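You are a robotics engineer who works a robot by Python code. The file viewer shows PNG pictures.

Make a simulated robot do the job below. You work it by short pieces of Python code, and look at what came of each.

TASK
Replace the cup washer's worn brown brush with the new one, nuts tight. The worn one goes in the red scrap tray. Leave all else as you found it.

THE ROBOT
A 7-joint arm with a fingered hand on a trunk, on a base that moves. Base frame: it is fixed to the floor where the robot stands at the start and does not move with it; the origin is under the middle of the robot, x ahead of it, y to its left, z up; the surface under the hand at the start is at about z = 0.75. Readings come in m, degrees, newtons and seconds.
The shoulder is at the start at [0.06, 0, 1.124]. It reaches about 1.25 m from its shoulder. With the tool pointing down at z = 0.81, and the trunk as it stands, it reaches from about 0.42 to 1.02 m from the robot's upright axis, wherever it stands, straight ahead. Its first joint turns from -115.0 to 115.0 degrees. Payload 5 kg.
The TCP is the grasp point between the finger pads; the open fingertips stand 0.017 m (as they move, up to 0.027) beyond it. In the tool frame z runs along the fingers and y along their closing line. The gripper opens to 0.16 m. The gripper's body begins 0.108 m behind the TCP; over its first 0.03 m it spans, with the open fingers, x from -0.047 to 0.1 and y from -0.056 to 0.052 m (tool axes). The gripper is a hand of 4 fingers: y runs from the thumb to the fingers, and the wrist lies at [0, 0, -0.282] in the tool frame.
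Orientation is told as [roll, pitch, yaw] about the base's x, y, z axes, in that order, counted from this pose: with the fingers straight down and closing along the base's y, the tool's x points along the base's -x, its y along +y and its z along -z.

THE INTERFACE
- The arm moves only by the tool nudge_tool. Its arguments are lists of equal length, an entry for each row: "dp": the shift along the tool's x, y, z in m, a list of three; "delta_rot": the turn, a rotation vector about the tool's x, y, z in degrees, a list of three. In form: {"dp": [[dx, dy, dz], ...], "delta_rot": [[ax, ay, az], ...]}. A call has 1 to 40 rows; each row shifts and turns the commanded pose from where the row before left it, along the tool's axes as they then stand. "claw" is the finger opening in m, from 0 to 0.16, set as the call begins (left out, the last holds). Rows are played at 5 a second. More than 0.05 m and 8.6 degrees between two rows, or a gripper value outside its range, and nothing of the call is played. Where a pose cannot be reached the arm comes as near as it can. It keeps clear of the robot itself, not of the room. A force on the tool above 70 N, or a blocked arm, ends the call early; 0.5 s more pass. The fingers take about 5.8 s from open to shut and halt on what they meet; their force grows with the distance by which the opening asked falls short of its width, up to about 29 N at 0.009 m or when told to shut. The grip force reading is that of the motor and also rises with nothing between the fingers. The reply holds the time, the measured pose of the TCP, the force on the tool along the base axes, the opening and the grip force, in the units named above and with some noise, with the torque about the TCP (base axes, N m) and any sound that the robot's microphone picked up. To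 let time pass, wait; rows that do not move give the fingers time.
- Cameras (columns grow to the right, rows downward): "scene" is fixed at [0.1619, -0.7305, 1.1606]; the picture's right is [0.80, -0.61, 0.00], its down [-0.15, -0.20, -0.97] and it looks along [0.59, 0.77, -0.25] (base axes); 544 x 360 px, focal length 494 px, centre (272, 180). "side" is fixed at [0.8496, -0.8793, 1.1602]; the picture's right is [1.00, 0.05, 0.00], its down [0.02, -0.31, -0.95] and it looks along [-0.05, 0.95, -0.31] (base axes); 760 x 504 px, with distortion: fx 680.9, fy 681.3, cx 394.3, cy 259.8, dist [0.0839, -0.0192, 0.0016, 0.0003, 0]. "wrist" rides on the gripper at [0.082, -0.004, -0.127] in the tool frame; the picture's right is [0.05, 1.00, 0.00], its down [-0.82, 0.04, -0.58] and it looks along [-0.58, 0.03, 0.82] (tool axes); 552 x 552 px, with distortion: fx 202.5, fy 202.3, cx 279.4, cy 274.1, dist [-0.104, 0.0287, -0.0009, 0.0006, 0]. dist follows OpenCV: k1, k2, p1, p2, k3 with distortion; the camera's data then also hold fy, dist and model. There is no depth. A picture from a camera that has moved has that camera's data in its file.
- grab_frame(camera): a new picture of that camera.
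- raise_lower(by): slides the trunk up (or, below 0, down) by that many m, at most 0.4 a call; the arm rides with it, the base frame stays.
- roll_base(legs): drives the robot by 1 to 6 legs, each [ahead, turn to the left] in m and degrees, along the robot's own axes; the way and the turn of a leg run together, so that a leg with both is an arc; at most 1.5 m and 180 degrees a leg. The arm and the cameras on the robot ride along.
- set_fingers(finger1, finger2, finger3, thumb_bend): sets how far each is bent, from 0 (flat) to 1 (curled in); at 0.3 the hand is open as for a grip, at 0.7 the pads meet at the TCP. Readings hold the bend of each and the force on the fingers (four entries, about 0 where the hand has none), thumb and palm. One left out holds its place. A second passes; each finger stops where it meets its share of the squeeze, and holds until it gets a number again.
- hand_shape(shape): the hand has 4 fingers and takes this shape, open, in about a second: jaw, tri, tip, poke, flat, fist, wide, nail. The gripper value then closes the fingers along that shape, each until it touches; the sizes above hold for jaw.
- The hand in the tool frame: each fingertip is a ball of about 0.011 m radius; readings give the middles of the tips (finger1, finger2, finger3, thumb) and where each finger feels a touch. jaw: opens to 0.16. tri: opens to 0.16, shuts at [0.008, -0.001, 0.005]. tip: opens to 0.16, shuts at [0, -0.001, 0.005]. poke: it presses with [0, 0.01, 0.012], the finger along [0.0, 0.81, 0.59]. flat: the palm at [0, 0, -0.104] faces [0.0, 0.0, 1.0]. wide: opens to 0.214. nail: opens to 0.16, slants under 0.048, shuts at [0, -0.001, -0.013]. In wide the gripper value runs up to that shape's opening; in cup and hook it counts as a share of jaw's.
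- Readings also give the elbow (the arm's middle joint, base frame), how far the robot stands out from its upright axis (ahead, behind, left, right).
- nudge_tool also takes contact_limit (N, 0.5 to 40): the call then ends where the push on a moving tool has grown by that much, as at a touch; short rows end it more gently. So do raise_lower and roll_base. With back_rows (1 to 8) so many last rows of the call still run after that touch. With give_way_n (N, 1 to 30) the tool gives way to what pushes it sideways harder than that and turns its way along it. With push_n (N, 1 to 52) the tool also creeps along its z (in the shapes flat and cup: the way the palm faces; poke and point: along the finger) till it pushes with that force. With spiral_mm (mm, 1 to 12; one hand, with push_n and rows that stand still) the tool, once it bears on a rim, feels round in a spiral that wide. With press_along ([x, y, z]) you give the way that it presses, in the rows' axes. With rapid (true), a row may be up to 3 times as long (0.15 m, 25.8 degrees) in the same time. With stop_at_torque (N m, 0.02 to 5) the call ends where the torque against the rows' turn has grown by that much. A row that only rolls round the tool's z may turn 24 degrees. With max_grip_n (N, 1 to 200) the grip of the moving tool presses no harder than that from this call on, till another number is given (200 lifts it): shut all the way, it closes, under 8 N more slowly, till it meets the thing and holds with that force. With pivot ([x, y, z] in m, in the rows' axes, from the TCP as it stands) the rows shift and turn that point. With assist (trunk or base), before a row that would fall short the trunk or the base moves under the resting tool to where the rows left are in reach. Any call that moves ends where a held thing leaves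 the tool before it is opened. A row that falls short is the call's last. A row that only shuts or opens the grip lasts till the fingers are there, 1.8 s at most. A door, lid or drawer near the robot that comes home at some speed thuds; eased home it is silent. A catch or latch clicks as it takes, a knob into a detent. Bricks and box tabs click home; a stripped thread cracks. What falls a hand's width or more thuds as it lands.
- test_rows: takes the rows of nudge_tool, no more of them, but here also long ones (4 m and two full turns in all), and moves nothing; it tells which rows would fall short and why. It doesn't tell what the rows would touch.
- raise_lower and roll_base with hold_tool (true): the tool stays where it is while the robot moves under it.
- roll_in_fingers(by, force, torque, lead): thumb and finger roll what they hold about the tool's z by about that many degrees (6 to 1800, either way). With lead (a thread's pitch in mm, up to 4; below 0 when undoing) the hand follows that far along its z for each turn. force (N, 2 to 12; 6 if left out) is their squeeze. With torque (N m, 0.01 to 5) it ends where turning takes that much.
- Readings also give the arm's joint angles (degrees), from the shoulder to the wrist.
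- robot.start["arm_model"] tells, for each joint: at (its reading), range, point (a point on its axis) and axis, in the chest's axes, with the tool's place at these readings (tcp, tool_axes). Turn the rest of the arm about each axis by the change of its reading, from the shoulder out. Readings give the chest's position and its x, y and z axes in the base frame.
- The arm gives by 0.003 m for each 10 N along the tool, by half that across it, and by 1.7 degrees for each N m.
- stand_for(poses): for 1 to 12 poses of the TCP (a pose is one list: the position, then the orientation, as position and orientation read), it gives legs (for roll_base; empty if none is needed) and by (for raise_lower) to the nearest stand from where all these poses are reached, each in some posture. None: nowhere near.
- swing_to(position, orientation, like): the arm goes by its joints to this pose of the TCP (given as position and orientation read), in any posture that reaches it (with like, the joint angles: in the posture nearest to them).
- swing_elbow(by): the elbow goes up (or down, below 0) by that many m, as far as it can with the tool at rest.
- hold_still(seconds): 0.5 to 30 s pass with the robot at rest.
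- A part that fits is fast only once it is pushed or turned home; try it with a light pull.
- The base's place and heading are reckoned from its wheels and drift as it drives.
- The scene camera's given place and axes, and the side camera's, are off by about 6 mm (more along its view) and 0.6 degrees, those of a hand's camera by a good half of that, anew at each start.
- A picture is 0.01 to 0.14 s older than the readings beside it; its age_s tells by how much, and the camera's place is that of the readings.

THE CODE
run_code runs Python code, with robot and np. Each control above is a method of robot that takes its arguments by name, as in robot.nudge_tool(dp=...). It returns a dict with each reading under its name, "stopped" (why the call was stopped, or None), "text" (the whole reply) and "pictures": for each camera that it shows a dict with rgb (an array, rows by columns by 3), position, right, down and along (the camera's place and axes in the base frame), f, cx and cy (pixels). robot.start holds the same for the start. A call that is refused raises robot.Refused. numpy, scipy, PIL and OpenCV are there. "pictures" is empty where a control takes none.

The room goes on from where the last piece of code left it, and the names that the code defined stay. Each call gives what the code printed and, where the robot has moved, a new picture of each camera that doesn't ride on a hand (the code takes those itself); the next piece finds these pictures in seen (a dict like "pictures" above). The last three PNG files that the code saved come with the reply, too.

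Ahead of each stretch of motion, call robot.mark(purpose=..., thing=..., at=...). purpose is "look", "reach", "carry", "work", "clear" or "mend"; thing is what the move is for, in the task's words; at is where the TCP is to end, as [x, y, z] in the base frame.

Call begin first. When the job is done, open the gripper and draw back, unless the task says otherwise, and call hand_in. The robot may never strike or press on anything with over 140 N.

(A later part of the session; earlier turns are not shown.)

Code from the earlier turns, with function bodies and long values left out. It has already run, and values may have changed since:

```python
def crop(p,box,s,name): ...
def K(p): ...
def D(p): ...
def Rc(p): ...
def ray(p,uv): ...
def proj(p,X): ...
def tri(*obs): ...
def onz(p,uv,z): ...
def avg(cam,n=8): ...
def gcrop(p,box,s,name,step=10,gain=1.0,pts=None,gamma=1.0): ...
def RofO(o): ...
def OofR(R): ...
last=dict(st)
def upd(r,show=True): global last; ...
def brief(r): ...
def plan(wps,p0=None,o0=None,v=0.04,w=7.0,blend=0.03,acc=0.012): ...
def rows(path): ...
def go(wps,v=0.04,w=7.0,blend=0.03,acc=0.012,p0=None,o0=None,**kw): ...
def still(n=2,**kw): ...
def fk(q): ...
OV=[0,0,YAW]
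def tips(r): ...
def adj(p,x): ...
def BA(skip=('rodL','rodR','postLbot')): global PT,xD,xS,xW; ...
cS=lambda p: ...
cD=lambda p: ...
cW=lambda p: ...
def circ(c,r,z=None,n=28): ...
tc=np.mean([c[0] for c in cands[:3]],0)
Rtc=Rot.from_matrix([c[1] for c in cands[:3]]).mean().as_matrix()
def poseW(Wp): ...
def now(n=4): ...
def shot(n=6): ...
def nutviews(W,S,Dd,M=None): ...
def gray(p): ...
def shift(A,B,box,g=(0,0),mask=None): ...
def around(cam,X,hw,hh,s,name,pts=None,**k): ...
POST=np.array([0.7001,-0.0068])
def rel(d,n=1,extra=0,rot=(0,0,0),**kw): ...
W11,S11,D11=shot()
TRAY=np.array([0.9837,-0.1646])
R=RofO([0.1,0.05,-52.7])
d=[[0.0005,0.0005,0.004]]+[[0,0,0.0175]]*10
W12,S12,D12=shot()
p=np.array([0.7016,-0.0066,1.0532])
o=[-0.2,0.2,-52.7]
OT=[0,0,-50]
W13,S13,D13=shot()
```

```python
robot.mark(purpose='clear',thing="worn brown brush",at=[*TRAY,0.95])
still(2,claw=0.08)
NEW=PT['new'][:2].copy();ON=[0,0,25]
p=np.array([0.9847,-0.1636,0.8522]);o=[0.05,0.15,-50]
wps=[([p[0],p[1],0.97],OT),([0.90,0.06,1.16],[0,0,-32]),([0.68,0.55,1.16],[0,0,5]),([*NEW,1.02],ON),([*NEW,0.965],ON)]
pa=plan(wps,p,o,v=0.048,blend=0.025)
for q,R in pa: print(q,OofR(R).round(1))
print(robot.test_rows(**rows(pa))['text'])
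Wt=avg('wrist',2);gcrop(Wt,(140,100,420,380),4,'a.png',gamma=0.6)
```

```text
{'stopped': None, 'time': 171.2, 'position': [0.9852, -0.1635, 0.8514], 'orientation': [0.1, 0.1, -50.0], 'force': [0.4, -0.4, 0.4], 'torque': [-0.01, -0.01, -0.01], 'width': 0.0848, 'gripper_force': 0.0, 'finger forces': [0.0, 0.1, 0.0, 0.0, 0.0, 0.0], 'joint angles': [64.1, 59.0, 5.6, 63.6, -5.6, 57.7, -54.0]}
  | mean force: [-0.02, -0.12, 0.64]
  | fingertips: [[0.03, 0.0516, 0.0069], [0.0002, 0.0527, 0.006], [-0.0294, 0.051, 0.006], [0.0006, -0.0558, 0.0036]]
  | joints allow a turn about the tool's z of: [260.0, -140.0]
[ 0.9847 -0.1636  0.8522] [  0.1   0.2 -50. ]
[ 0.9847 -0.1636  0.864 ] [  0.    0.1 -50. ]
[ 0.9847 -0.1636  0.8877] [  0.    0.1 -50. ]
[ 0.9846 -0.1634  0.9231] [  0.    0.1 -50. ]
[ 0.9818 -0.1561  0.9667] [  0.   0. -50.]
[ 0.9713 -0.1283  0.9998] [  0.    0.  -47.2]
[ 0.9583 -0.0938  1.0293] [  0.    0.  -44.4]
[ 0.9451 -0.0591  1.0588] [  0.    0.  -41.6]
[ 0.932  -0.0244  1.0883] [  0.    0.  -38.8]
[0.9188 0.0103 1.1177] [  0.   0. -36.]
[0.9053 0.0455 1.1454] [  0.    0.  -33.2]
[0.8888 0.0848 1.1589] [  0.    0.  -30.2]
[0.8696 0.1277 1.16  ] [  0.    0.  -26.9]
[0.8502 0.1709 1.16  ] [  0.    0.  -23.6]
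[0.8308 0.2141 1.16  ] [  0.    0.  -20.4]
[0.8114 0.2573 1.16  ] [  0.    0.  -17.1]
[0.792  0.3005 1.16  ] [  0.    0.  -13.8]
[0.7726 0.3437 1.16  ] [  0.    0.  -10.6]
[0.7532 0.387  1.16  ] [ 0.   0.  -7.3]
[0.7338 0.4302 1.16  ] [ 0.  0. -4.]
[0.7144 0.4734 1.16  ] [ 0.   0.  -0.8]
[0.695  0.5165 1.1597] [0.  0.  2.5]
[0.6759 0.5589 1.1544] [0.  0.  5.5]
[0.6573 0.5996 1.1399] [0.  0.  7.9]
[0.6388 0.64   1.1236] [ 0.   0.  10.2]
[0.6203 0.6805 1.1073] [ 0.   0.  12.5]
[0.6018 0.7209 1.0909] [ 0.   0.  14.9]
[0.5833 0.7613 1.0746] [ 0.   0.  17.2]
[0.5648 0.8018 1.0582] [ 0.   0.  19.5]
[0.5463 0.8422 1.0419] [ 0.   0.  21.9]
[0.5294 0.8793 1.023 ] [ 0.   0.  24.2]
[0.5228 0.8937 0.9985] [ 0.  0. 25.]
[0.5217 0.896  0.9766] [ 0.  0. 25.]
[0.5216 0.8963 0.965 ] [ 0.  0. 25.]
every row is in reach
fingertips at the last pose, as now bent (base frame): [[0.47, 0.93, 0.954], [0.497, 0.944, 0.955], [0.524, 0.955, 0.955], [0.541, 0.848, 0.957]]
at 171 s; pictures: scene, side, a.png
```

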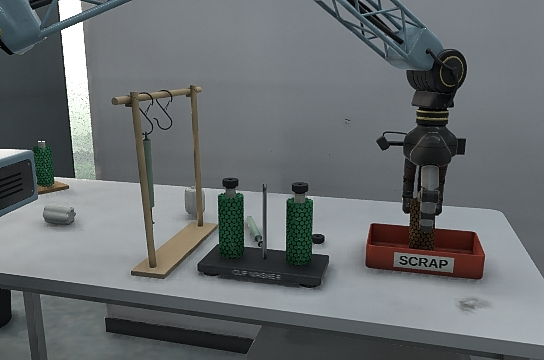

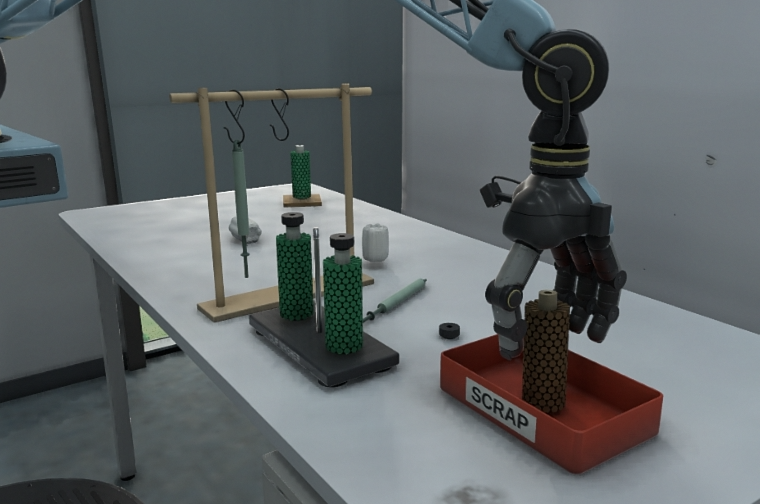

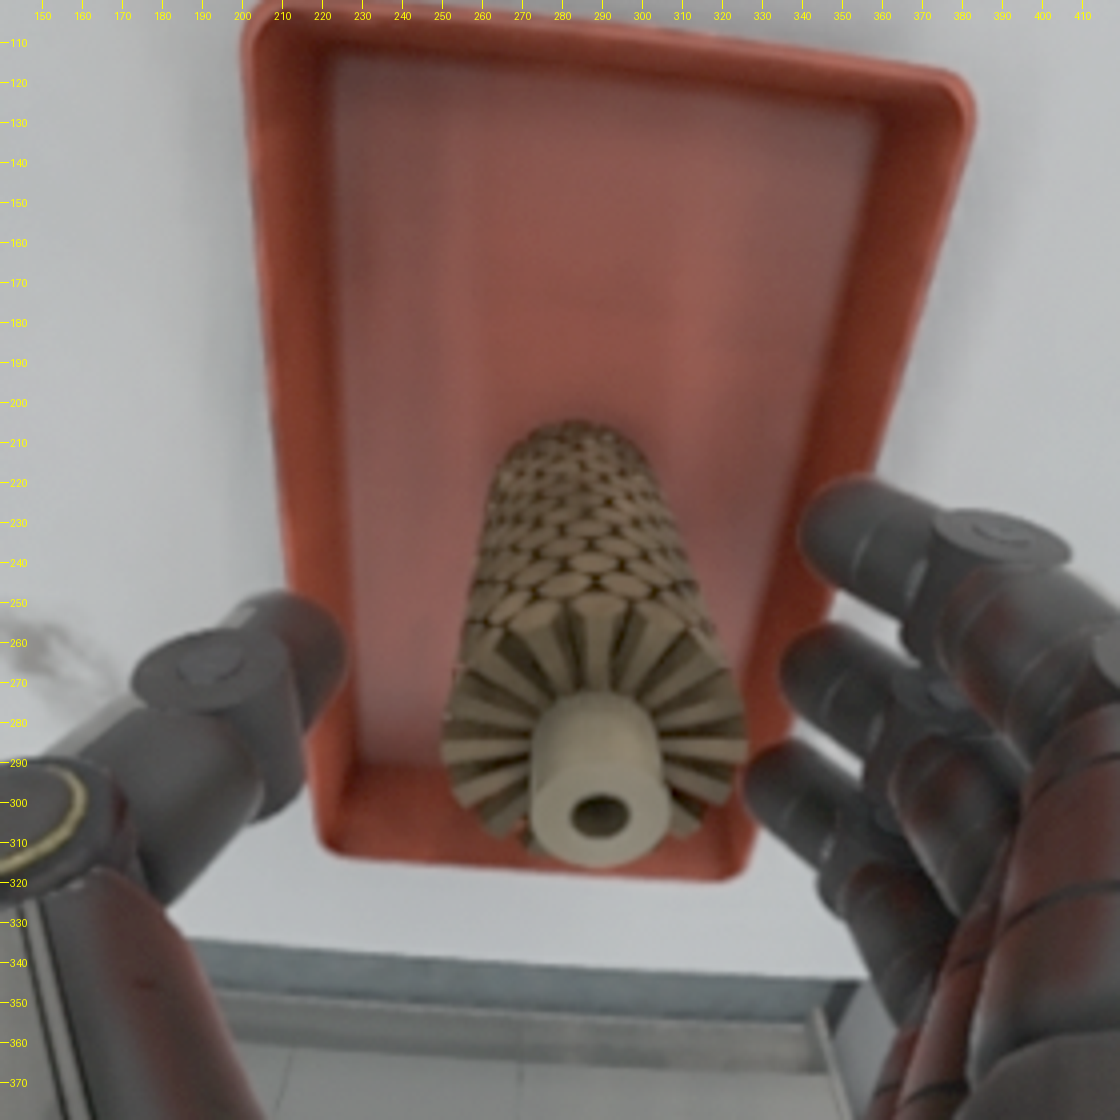

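```python
robot.mark(purpose='reach',thing="new brush",at=[*NEW,0.858])
go(wps,p0=p,o0=o,v=0.048,blend=0.025)
CMD=(np.array(wps[-1][0]),wps[-1][1])
W14,S14,D14=shot();L14=last;print(poseW(W14))
NW=PT['new']
M=np.vstack([circ(NW,.025,.884),circ(NW,.010,.9015,16),PT['bd1'],PT['bd2'],PT['bd3']])
gcrop(W14,(0,0,552,552),2,'a.png',step=20)
gcrop(W14,(220,140,340,280),8,'b.png',gamma=0.7,step=5,pts=proj(cW(W14),M))
```

```text
{'stopped': None, 'time': 178.4, 'position': [0.5173, 0.897, 0.9615], 'orientation': [-0.1, 0.0, 24.9], 'force': [-0.5, -0.3, 0.5], 'torque': [0.05, 0.03, 0.04], 'width': 0.0808, 'gripper_force': 0.0, 'finger forces': [0.0, 0.0, 0.0, 0.0, 0.1, 0.0], 'joint angles': [-10.0, 58.3, 27.6, 55.2, -24.6, 71.5, -37.0]}
  | fingertips: [[0.03, 0.0516, 0.0069], [0.0001, 0.0496, 0.0058], [-0.0294, 0.051, 0.006], [0.0, -0.0519, 0.0041]]
  | joints allow a turn about the tool's z of: [230.0, -150.0]
(array([0.5167, 0.8979, 0.9625]), array([-0.0565,  0.1778, 24.87  ]))
at 178 s; pictures: scene, side, a.png, b.png
```

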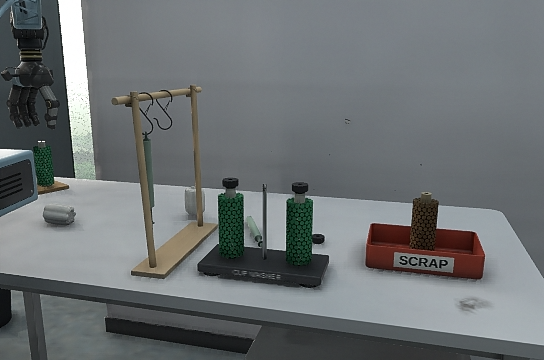

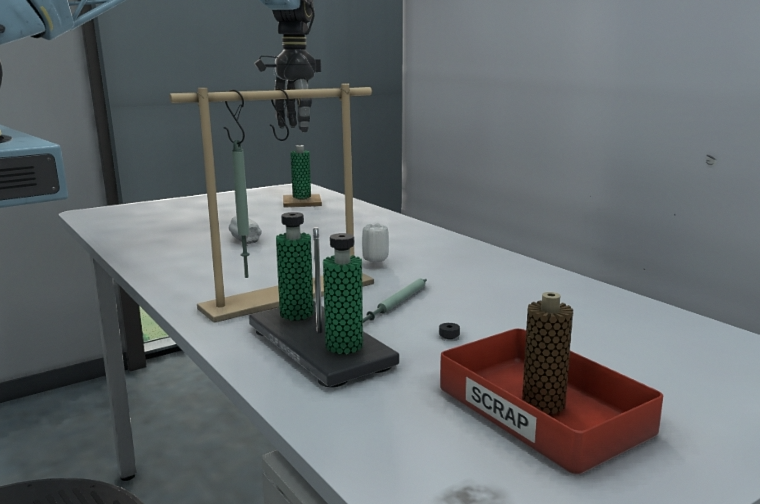

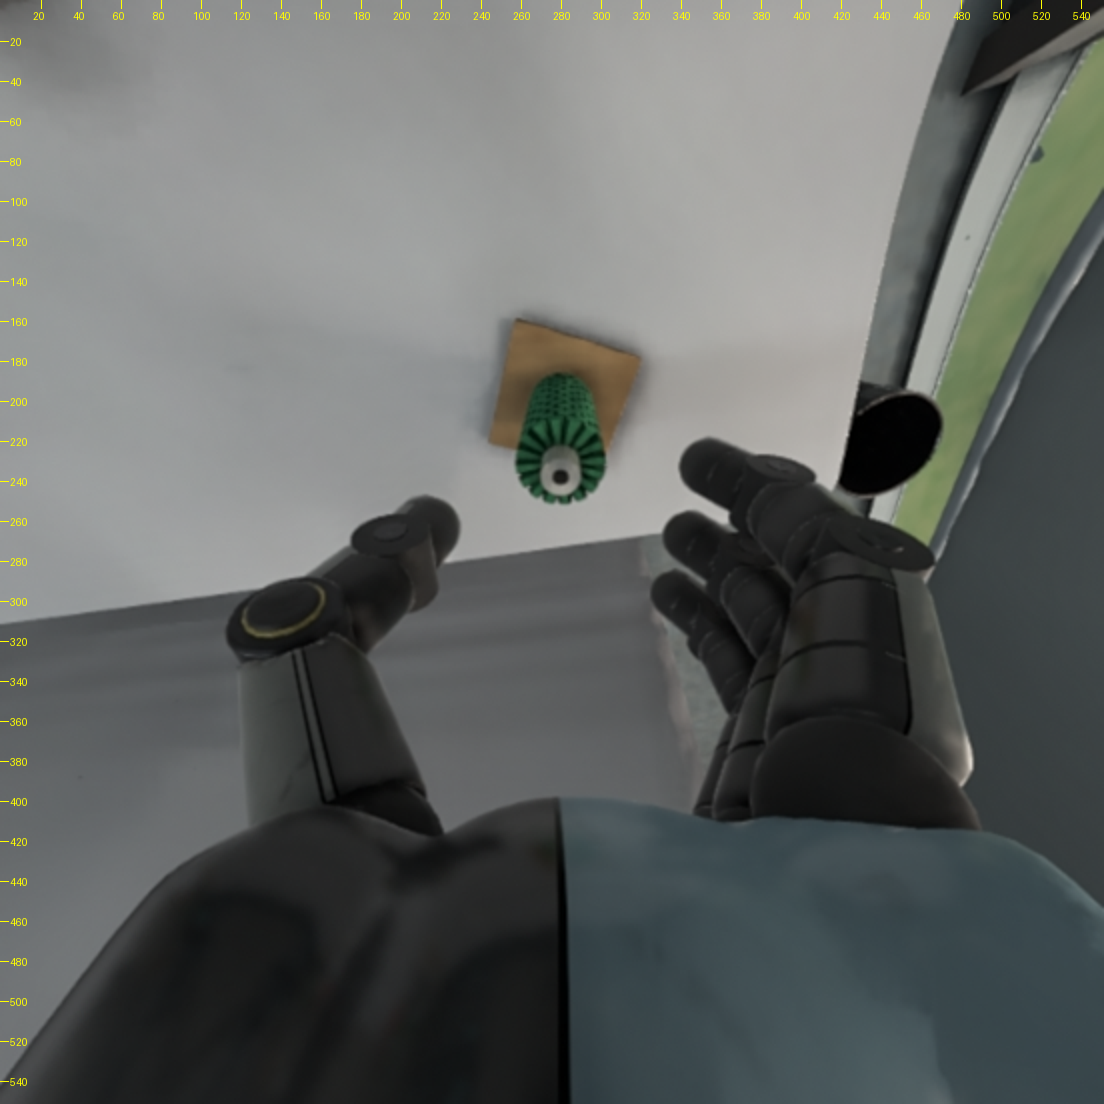

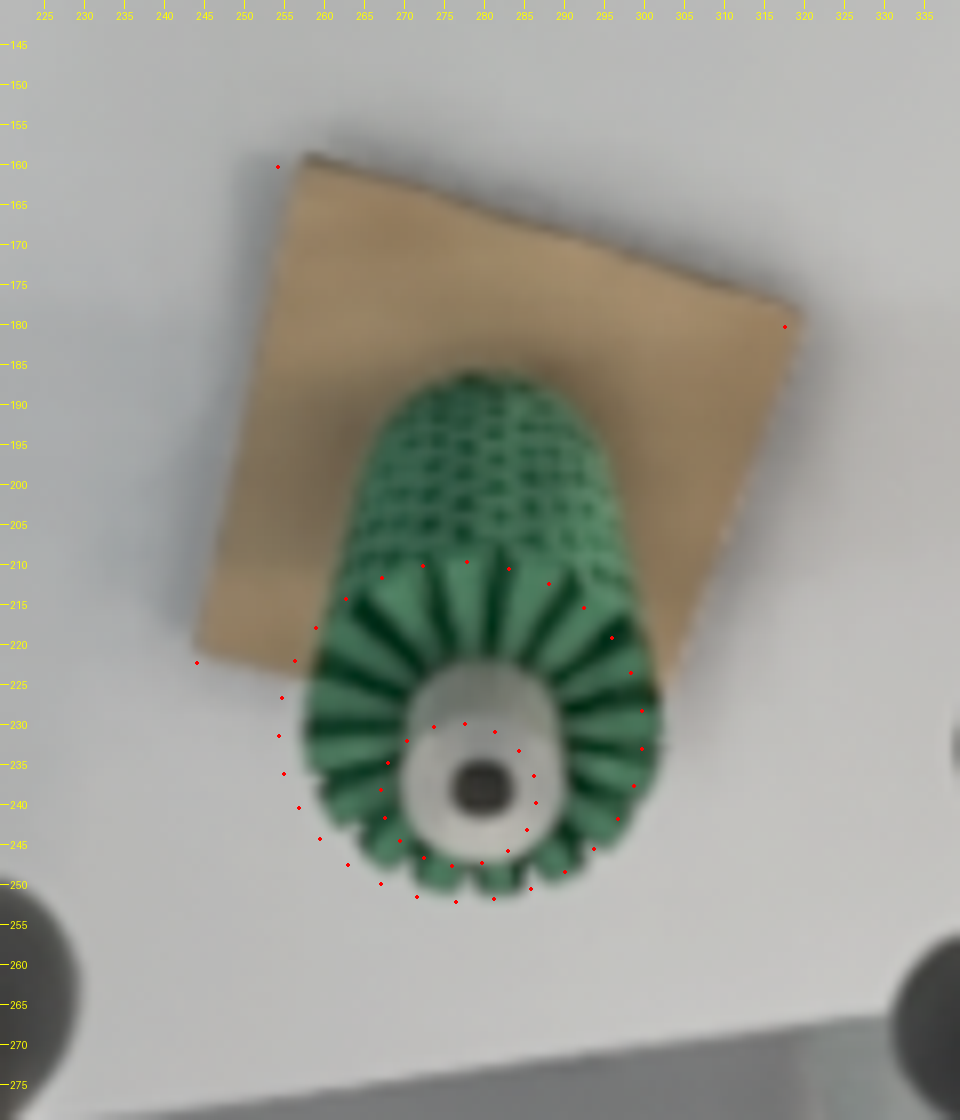

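```python
NW=onz(cW(W14),(279.7,237.9),0.9013);print(NW)
tgt=[NW[0]+0.0005,NW[1]+0.0003,0.857]
go([(tgt,ON)],p0=CMD[0],o0=CMD[1],v=0.02,acc=0.005,claw=0.066);CMD=(np.array(tgt),ON)
W15=avg('wrist');L15=last;print(poseW(W15))
M=np.vstack([circ(NW,.025,.884),circ(NW,.010,.9013,16),tips(last)])
gcrop(W15,(210,190,350,340),7,'b.png',gamma=0.7,step=5,pts=proj(cW(W15),M))
```

```text
[0.5191 0.8984 0.9013]
{'stopped': None, 'time': 180.7, 'position': [0.518, 0.8996, 0.8538], 'orientation': [-0.1, 0.0, 24.9], 'force': [-0.4, -0.9, -0.4], 'torque': [0.01, 0.0, -0.02], 'width': 0.0662, 'gripper_force': 0.1, 'finger forces': [0.0, 0.1, 0.1, 0.0, 0.0, 0.0], 'joint angles': [-10.1, 64.4, 26.7, 57.4, -26.9, 63.6, -35.6]}
  | fingertips: [[0.0307, 0.0432, 0.0059], [-0.0003, 0.0424, 0.0057], [-0.0302, 0.0431, 0.0059], [-0.0003, -0.0462, 0.004]]
  | joints allow a turn about the tool's z of: [240.0, -150.0]
(array([0.5174, 0.8986, 0.8539]), array([-0.1541,  0.0825, 24.8292]))
at 181 s; pictures: scene, side, b.png
```

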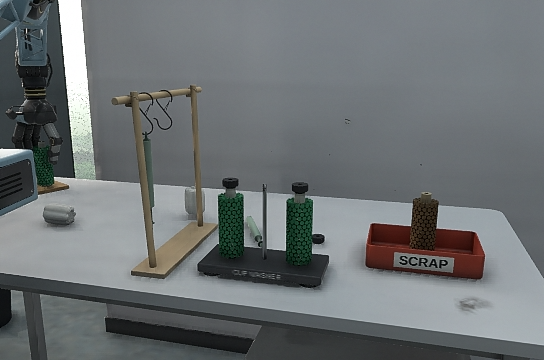

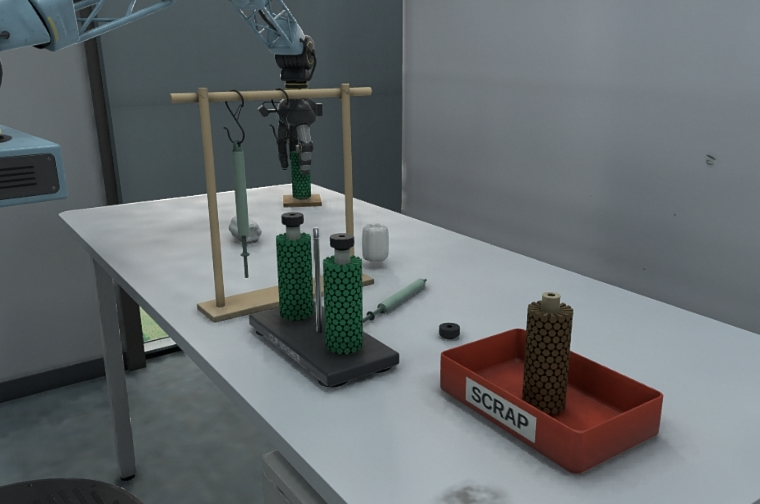

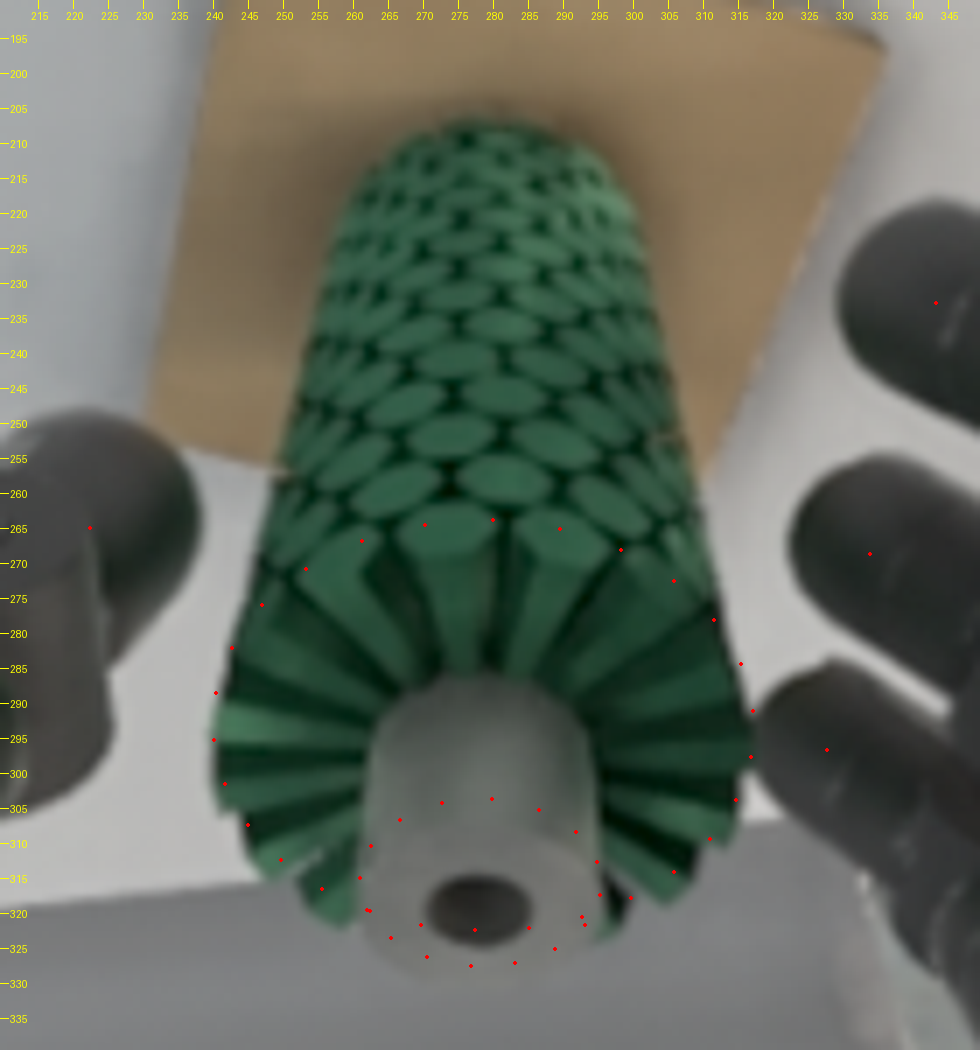

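```python
def toolcam():
    q=dict(W15);q['position']=tc;q['right'],q['down'],q['along']=Rtc.T;return cW(q)
TC=toolcam()
print('brown held',onz(TC,(281.9,308.0),-0.0425))
for h in(0.0465,0.0475,0.0485): print('new',h,onz(TC,(277.8,319.4),-h))
print(tri((cW(W14),(279.7,237.9)),(cW(W15),(277.8,319.4))))
# near lower rim of the bristles as a second cue
print('rim brown',onz(TC,(279.5,203.0),0.0975-0.004),'rim new',onz(TC,(279.5,206.5),0.0925-0.004))
```

```text
brown held [ 0.0006  0.001  -0.0425]
new 0.0465 [-0.0051 -0.0011 -0.0465]
new 0.0475 [-0.004  -0.0012 -0.0475]
new 0.0485 [-0.0029 -0.0012 -0.0485]
(array([0.5174, 0.8974, 0.9056]), [0.0001, 0.0001])
rim brown [ 0.0239 -0.0022  0.0935] rim new [ 0.0216 -0.0021  0.0885]
at 181 s; pictures: none, as the robot has not moved
```

```python
dd=np.array([-0.0032,-0.0012,-0.002])
brief(robot.nudge_tool(dp=[dd.tolist()]+[[0,0,0]]*11,delta_rot=[[0,0,0]]*12,claw=0.0,max_grip_n=16))
CMD=(CMD[0]+RofO(ON)@dd,ON)
W16,S16,D16=shot();L16=last;print(poseW(W16))
gcrop(W16,(210,190,350,340),7,'b.png',gamma=0.7,step=5)
around(cD(D16),[*NW[:2],0.85],40,50,9,'c.png',step=10)
```

```text
{'stopped': None, 'time': 183.7, 'position': [0.5199, 0.9008, 0.8543], 'orientation': [-0.1, 0.0, 24.9], 'force': [0.1, 0.2, -0.3], 'torque': [-0.02, 0.02, 0.0], 'width': 0.0312, 'gripper_force': 9.2, 'finger forces': [4.1, 1.3, 1.1, 0.1, 6.8, 0.1], 'joint angles': [-10.1, 64.7, 26.7, 56.5, -26.8, 64.1, -36.0]}
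  | mean force: [-0.09, 0.09, -0.02]
  | fingertips: [[0.03, 0.0137, 0.0069], [0.0014, 0.0306, 0.0059], [-0.0299, 0.007, 0.0067], [0.0, -0.0368, 0.0045]]
  | touch: [[0.0225, 0.0098, 0.0072], [-0.0001, 0.0211, 0.0053], [-0.0224, 0.0038, 0.0064], [0.0, -0.0265, 0.0036]]
  | joints allow a turn about the tool's z of: [240.0, -150.0]
(array([0.5202, 0.9001, 0.8542]), array([-0.1848,  0.1336, 24.8485]))
at 184 s; pictures: scene, side, b.png, c.png
```

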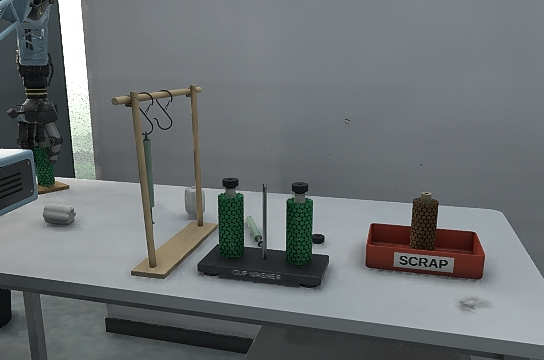

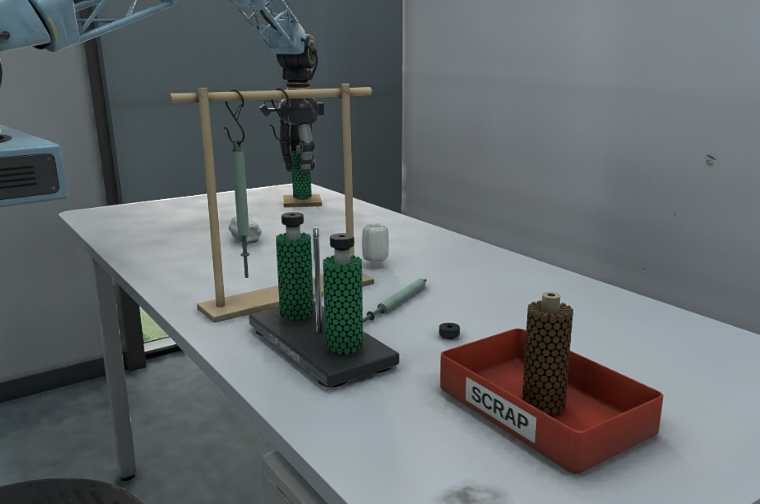

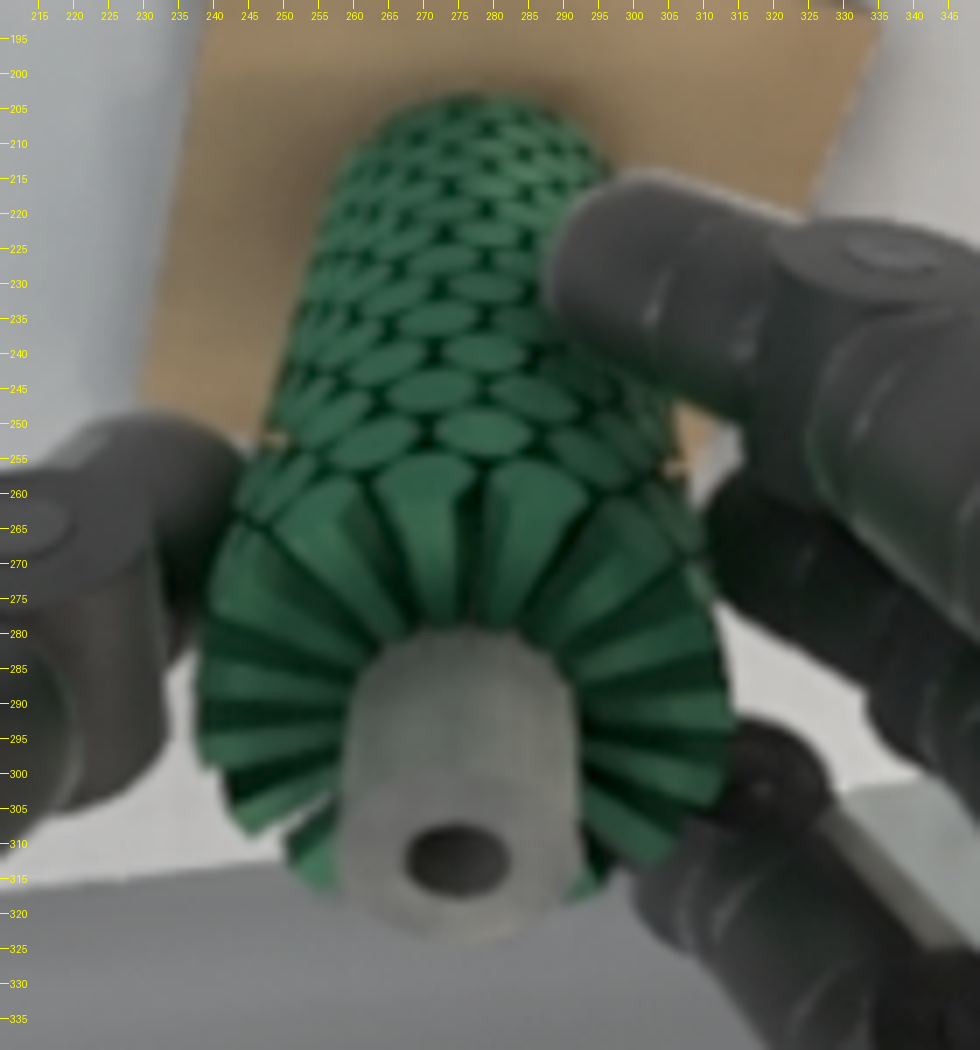

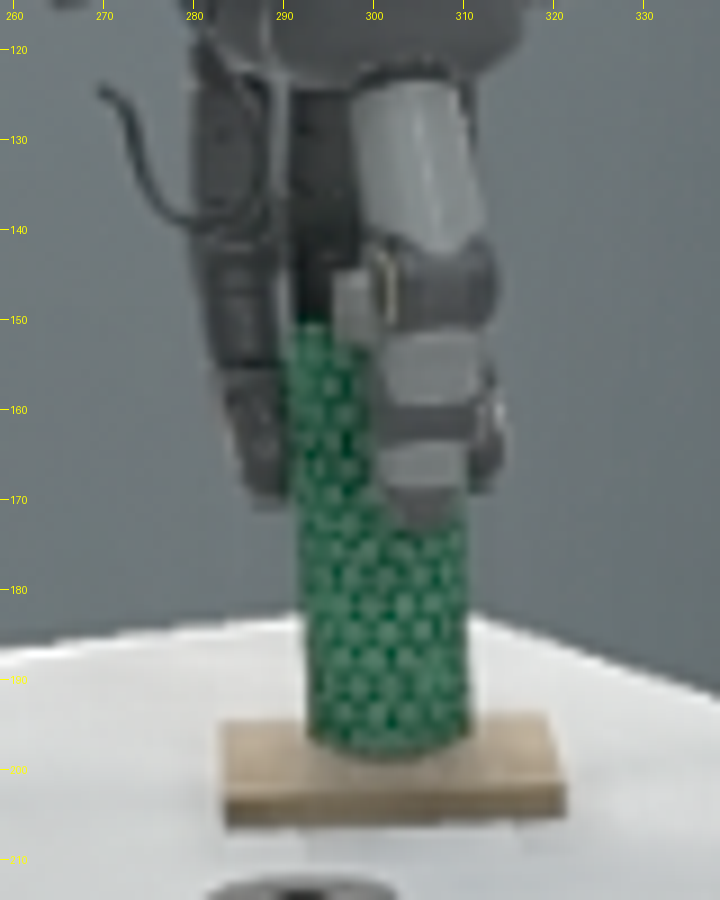

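```python
robot.mark(purpose='carry',thing="new brush",at=[*POST,0.868])
d=[[0,0,0]]*2+[[0,0,-0.005]]*6
brief(robot.nudge_tool(dp=d,delta_rot=[[0,0,0]]*len(d),contact_limit=5))
CMD=(CMD[0]+[0,0,0.03],ON)
W17,S17,D17=shot();L17=last;print(poseW(W17),CMD)
gcrop(W17,(210,150,350,340),6,'b.png',gamma=0.7,step=5)
around(cD(D17),[*NW[:2],0.85],40,50,9,'c.png',step=10)
```

```text
{'stopped': None, 'time': 185.7, 'position': [0.5183, 0.8992, 0.8846], 'orientation': [0.0, 0.0, 24.9], 'force': [0.2, -0.3, -0.4], 'torque': [0.01, 0.02, 0.01], 'width': 0.0311, 'gripper_force': 15.6, 'finger forces': [7.1, 4.7, 2.9, 0.1, 13.7, 0.0], 'joint angles': [-10.0, 62.6, 27.0, 56.9, -26.2, 65.8, -36.1]}
  | fingertips: [[0.03, 0.0137, 0.0069], [0.0014, 0.0306, 0.0059], [-0.0298, 0.0057, 0.0051], [0.0, -0.035, 0.0039]]
  | touch: [[0.0237, 0.0104, 0.0065], [-0.0003, 0.022, 0.0057], [-0.022, 0.0049, 0.0049], [-0.0003, -0.0266, 0.0045]]
  | joints allow a turn about the tool's z of: [230.0, -150.0]
(array([0.5201, 0.8986, 0.885 ]), array([-0.1386,  0.0604, 24.7796])) (array([0.523 , 0.8989, 0.889 ]), [0, 0, 25])
at 186 s; pictures: scene, side, b.png, c.png
```

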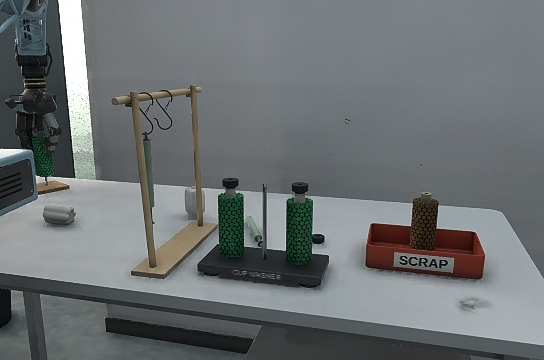

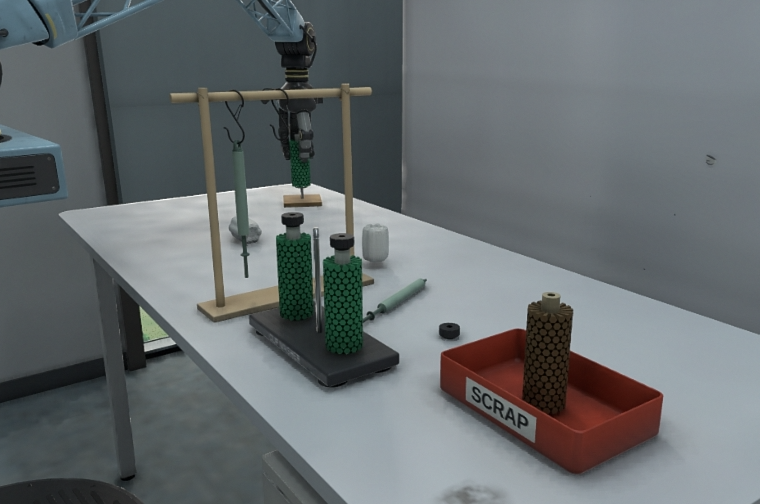

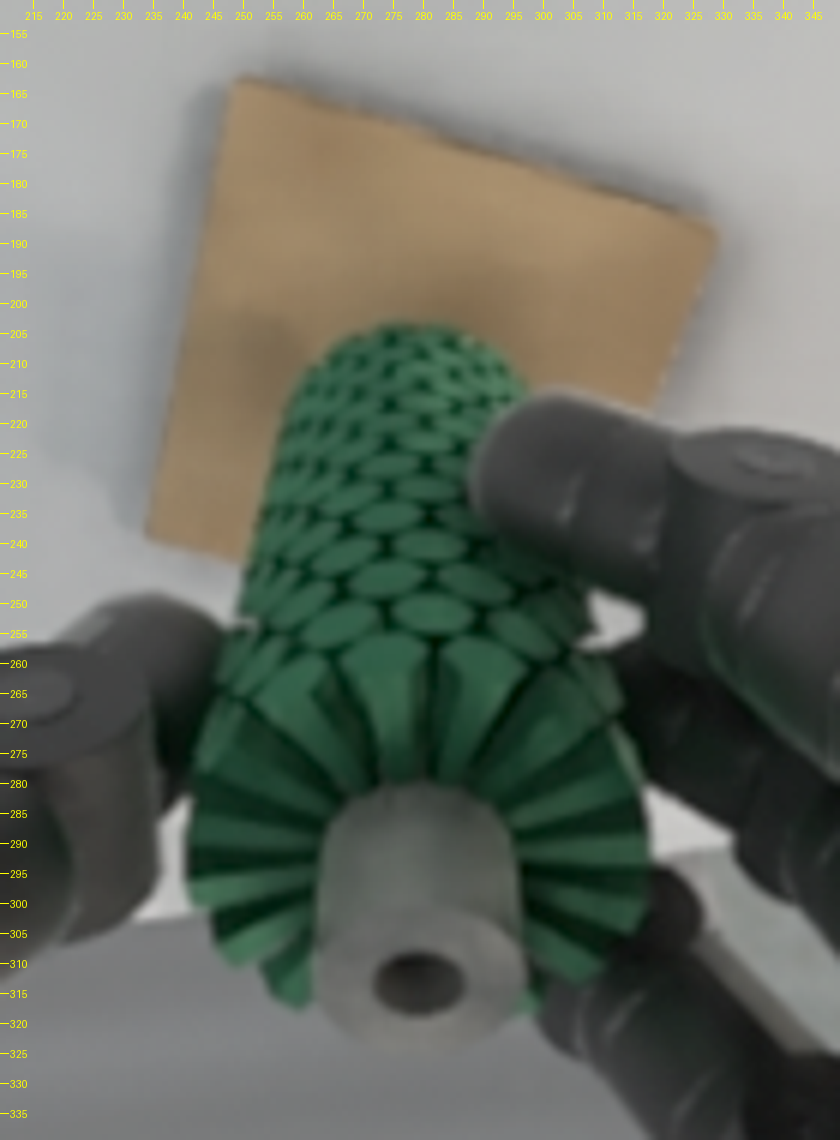

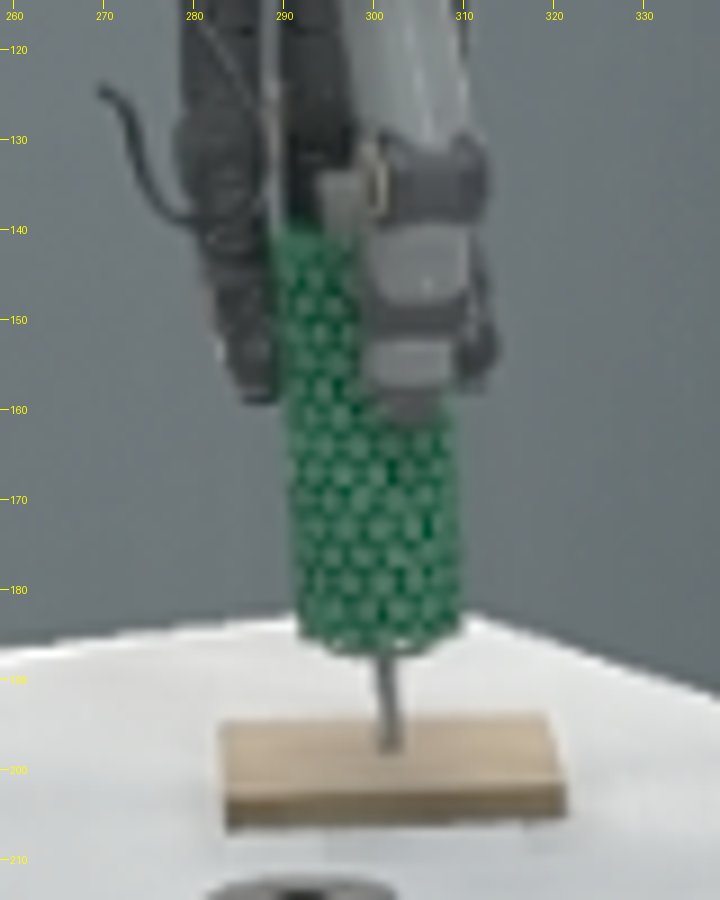

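```python
d=[[0,0,-0.018]]*6
brief(robot.nudge_tool(dp=d,delta_rot=[[0,0,0]]*len(d),contact_limit=4))
CMD=(CMD[0]+[0,0,0.108],ON)
W18,S18,D18=shot();L18=last;print(poseW(W18),CMD)
gcrop(W18,(210,150,350,340),6,'b.png',gamma=0.7,step=5)
around(cD(D18),[*NW[:2],0.88],40,60,8,'c.png',step=10)
```

```text
{'stopped': None, 'time': 190.5, 'position': [0.5185, 0.8999, 0.9923], 'orientation': [-0.1, 0.0, 24.9], 'force': [0.8, 0.9, -0.9], 'torque': [0.02, 0.0, -0.01], 'width': 0.0309, 'gripper_force': 16.1, 'finger forces': [7.4, 5.0, 2.9, 0.0, 13.6, 0.0], 'joint angles': [-10.3, 57.4, 27.8, 53.0, -24.0, 74.4, -37.7]}
  | fingertips: [[0.03, 0.0137, 0.0069], [0.0014, 0.0306, 0.0059], [-0.0298, 0.0057, 0.0051], [0.0, -0.035, 0.0039]]
  | touch: [[0.0226, 0.0103, 0.0067], [0.0005, 0.0218, 0.0056], [-0.0218, 0.0059, 0.0049], [0.0003, -0.0255, 0.0039]]
  | joints allow a turn about the tool's z of: [230.0, -140.0]
(array([0.519 , 0.9008, 0.9943]), array([-0.0464,  0.1051, 24.7909])) (array([0.523 , 0.8989, 0.997 ]), [0, 0, 25])
at 191 s; pictures: scene, side, b.png, c.png
```

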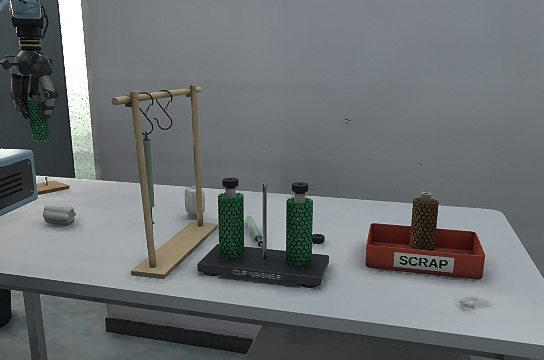

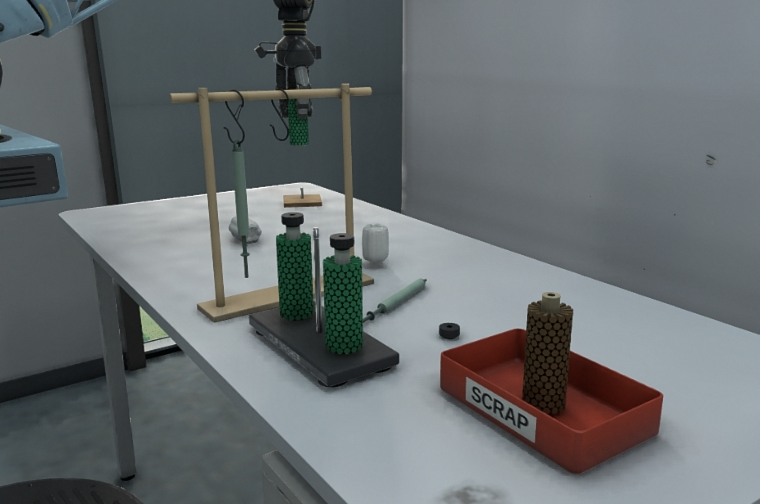

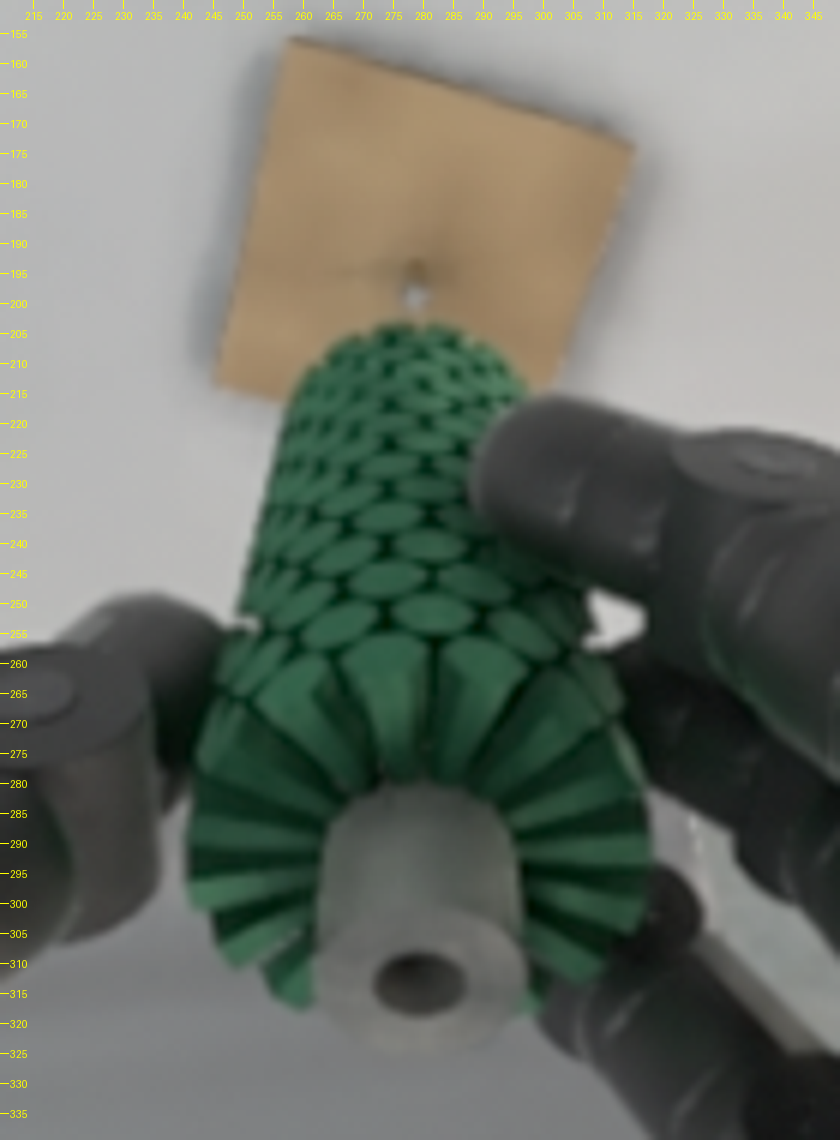

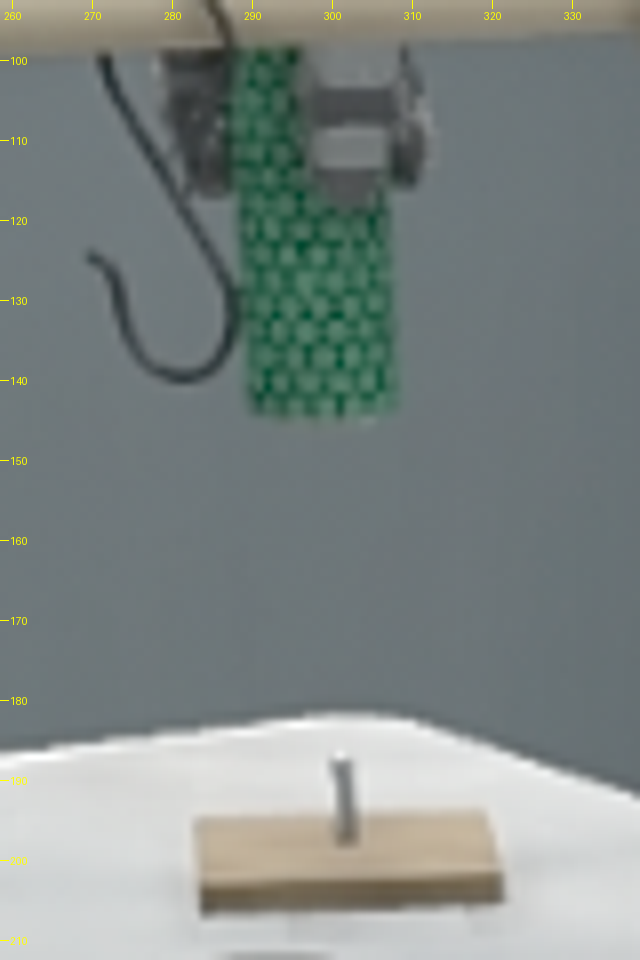

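```python
p=np.array([0.5205,0.8998,0.9945]);o=[-0.05,0.05,24.9]
wps=[([0.575,0.62,1.17],[0,0,3]),([0.615,0.42,1.24],[0,0,-14]),([0.685,0.08,1.24],[0,0,-45]),([*POST,1.16],OV),([*POST,1.042],OV)]
pa=plan(wps,p,o,v=0.042,blend=0.03,acc=0.007)
for q,R in pa: print(q,round((q[:2]-[0.475,0.125])@[.564,-.826],3))
t=robot.test_rows(**rows(pa));print(t['text'])
if t['text'].startswith('every row'):
    go(wps,p0=p,o0=o,v=0.042,blend=0.03,acc=0.007);CMD=(np.array(wps[-1][0]),OV)
    W19,S19,D19=shot(8);L19=last;print(poseW(W19),CMD)
    gcrop(W19,(210,130,350,340),5,'a.png',gamma=0.7,step=10)
    around(cD(D19),[*POST,0.985],50,70,8,'b.png',step=10);around(cS(S19),[*POST,0.985],45,52,10,'c.png',step=10)
```

```text
[0.5205 0.8998 0.9945] -0.614
[0.5216 0.8942 0.998 ] -0.609
[0.5238 0.8829 1.0051] -0.598
[0.5271 0.8659 1.0157] -0.583
[0.5315 0.8434 1.0299] -0.561
[0.537  0.8151 1.0476] -0.535
[0.5436 0.7813 1.0688] -0.503
[0.5502 0.7474 1.0901] -0.472
[0.5568 0.7135 1.1113] -0.44
[0.5634 0.6797 1.1326] -0.408
[0.57   0.6456 1.1533] -0.376
[0.577  0.6103 1.1716] -0.343
[0.5843 0.5734 1.1862] -0.309
[0.5918 0.5359 1.1994] -0.273
[0.5993 0.4983 1.2126] -0.238
[0.6069 0.4607 1.2254] -0.203
[0.6145 0.4226 1.2355] -0.167
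[0.6225 0.3835 1.2395] -0.13
[0.6307 0.3439 1.24  ] -0.093
[0.6388 0.3043 1.24  ] -0.056
[0.647  0.2646 1.24  ] -0.018
[0.6552 0.2249 1.24  ] 0.019
[0.6633 0.1852 1.24  ] 0.057
[0.6715 0.1455 1.2399] 0.094
[0.6794 0.1066 1.2379] 0.131
[0.6863 0.0712 1.2263] 0.164
[0.6919 0.0403 1.2029] 0.192
[0.6966 0.0132 1.1748] 0.217
[ 0.6994 -0.0028  1.1415] 0.232
[ 0.7    -0.0064  1.1093] 0.235
[ 0.7001 -0.0068  1.0825] 0.236
[ 0.7001 -0.0068  1.0623] 0.236
[ 0.7001 -0.0068  1.0488] 0.236
[ 0.7001 -0.0068  1.042 ] 0.236
every row is in reach
fingertips at the last pose, as now bent (base frame): [[0.695, 0.026, 1.036], [0.727, 0.012, 1.037], [0.725, -0.027, 1.038], [0.674, -0.029, 1.039]]
{'stopped': None, 'time': 197.6, 'position': [0.7009, -0.0049, 1.043], 'orientation': [0.1, -0.1, -52.0], 'force': [-1.2, 0.1, -0.9], 'torque': [-0.04, 0.03, -0.01], 'width': 0.0314, 'gripper_force': 11.1, 'finger forces': [7.0, 4.0, 2.5, 0.1, 9.9, 0.0], 'joint angles': [53.2, 15.1, -1.1, 116.0, 0.4, 48.7, -48.3]}
  | fingertips: [[0.03, 0.0137, 0.0069], [0.0003, 0.0312, 0.0046], [-0.0306, 0.0077, 0.0048], [0.0, -0.035, 0.0039]]
  | touch: [[0.0232, 0.0097, 0.0073], [0.0, 0.021, 0.0043], [-0.0218, 0.0058, 0.0054], [0.0002, -0.0259, 0.0034]]
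  | joints allow a turn about the tool's z of: [280.0, -160.0]
(array([ 0.7012, -0.0065,  1.0431]), array([  0.0218,  -0.1186, -52.1291])) (array([ 0.7001, -0.0068,  1.042 ]), [0, 0, -52.5])
at 198 s; pictures: scene, side, a.png, b.png, c.png
```

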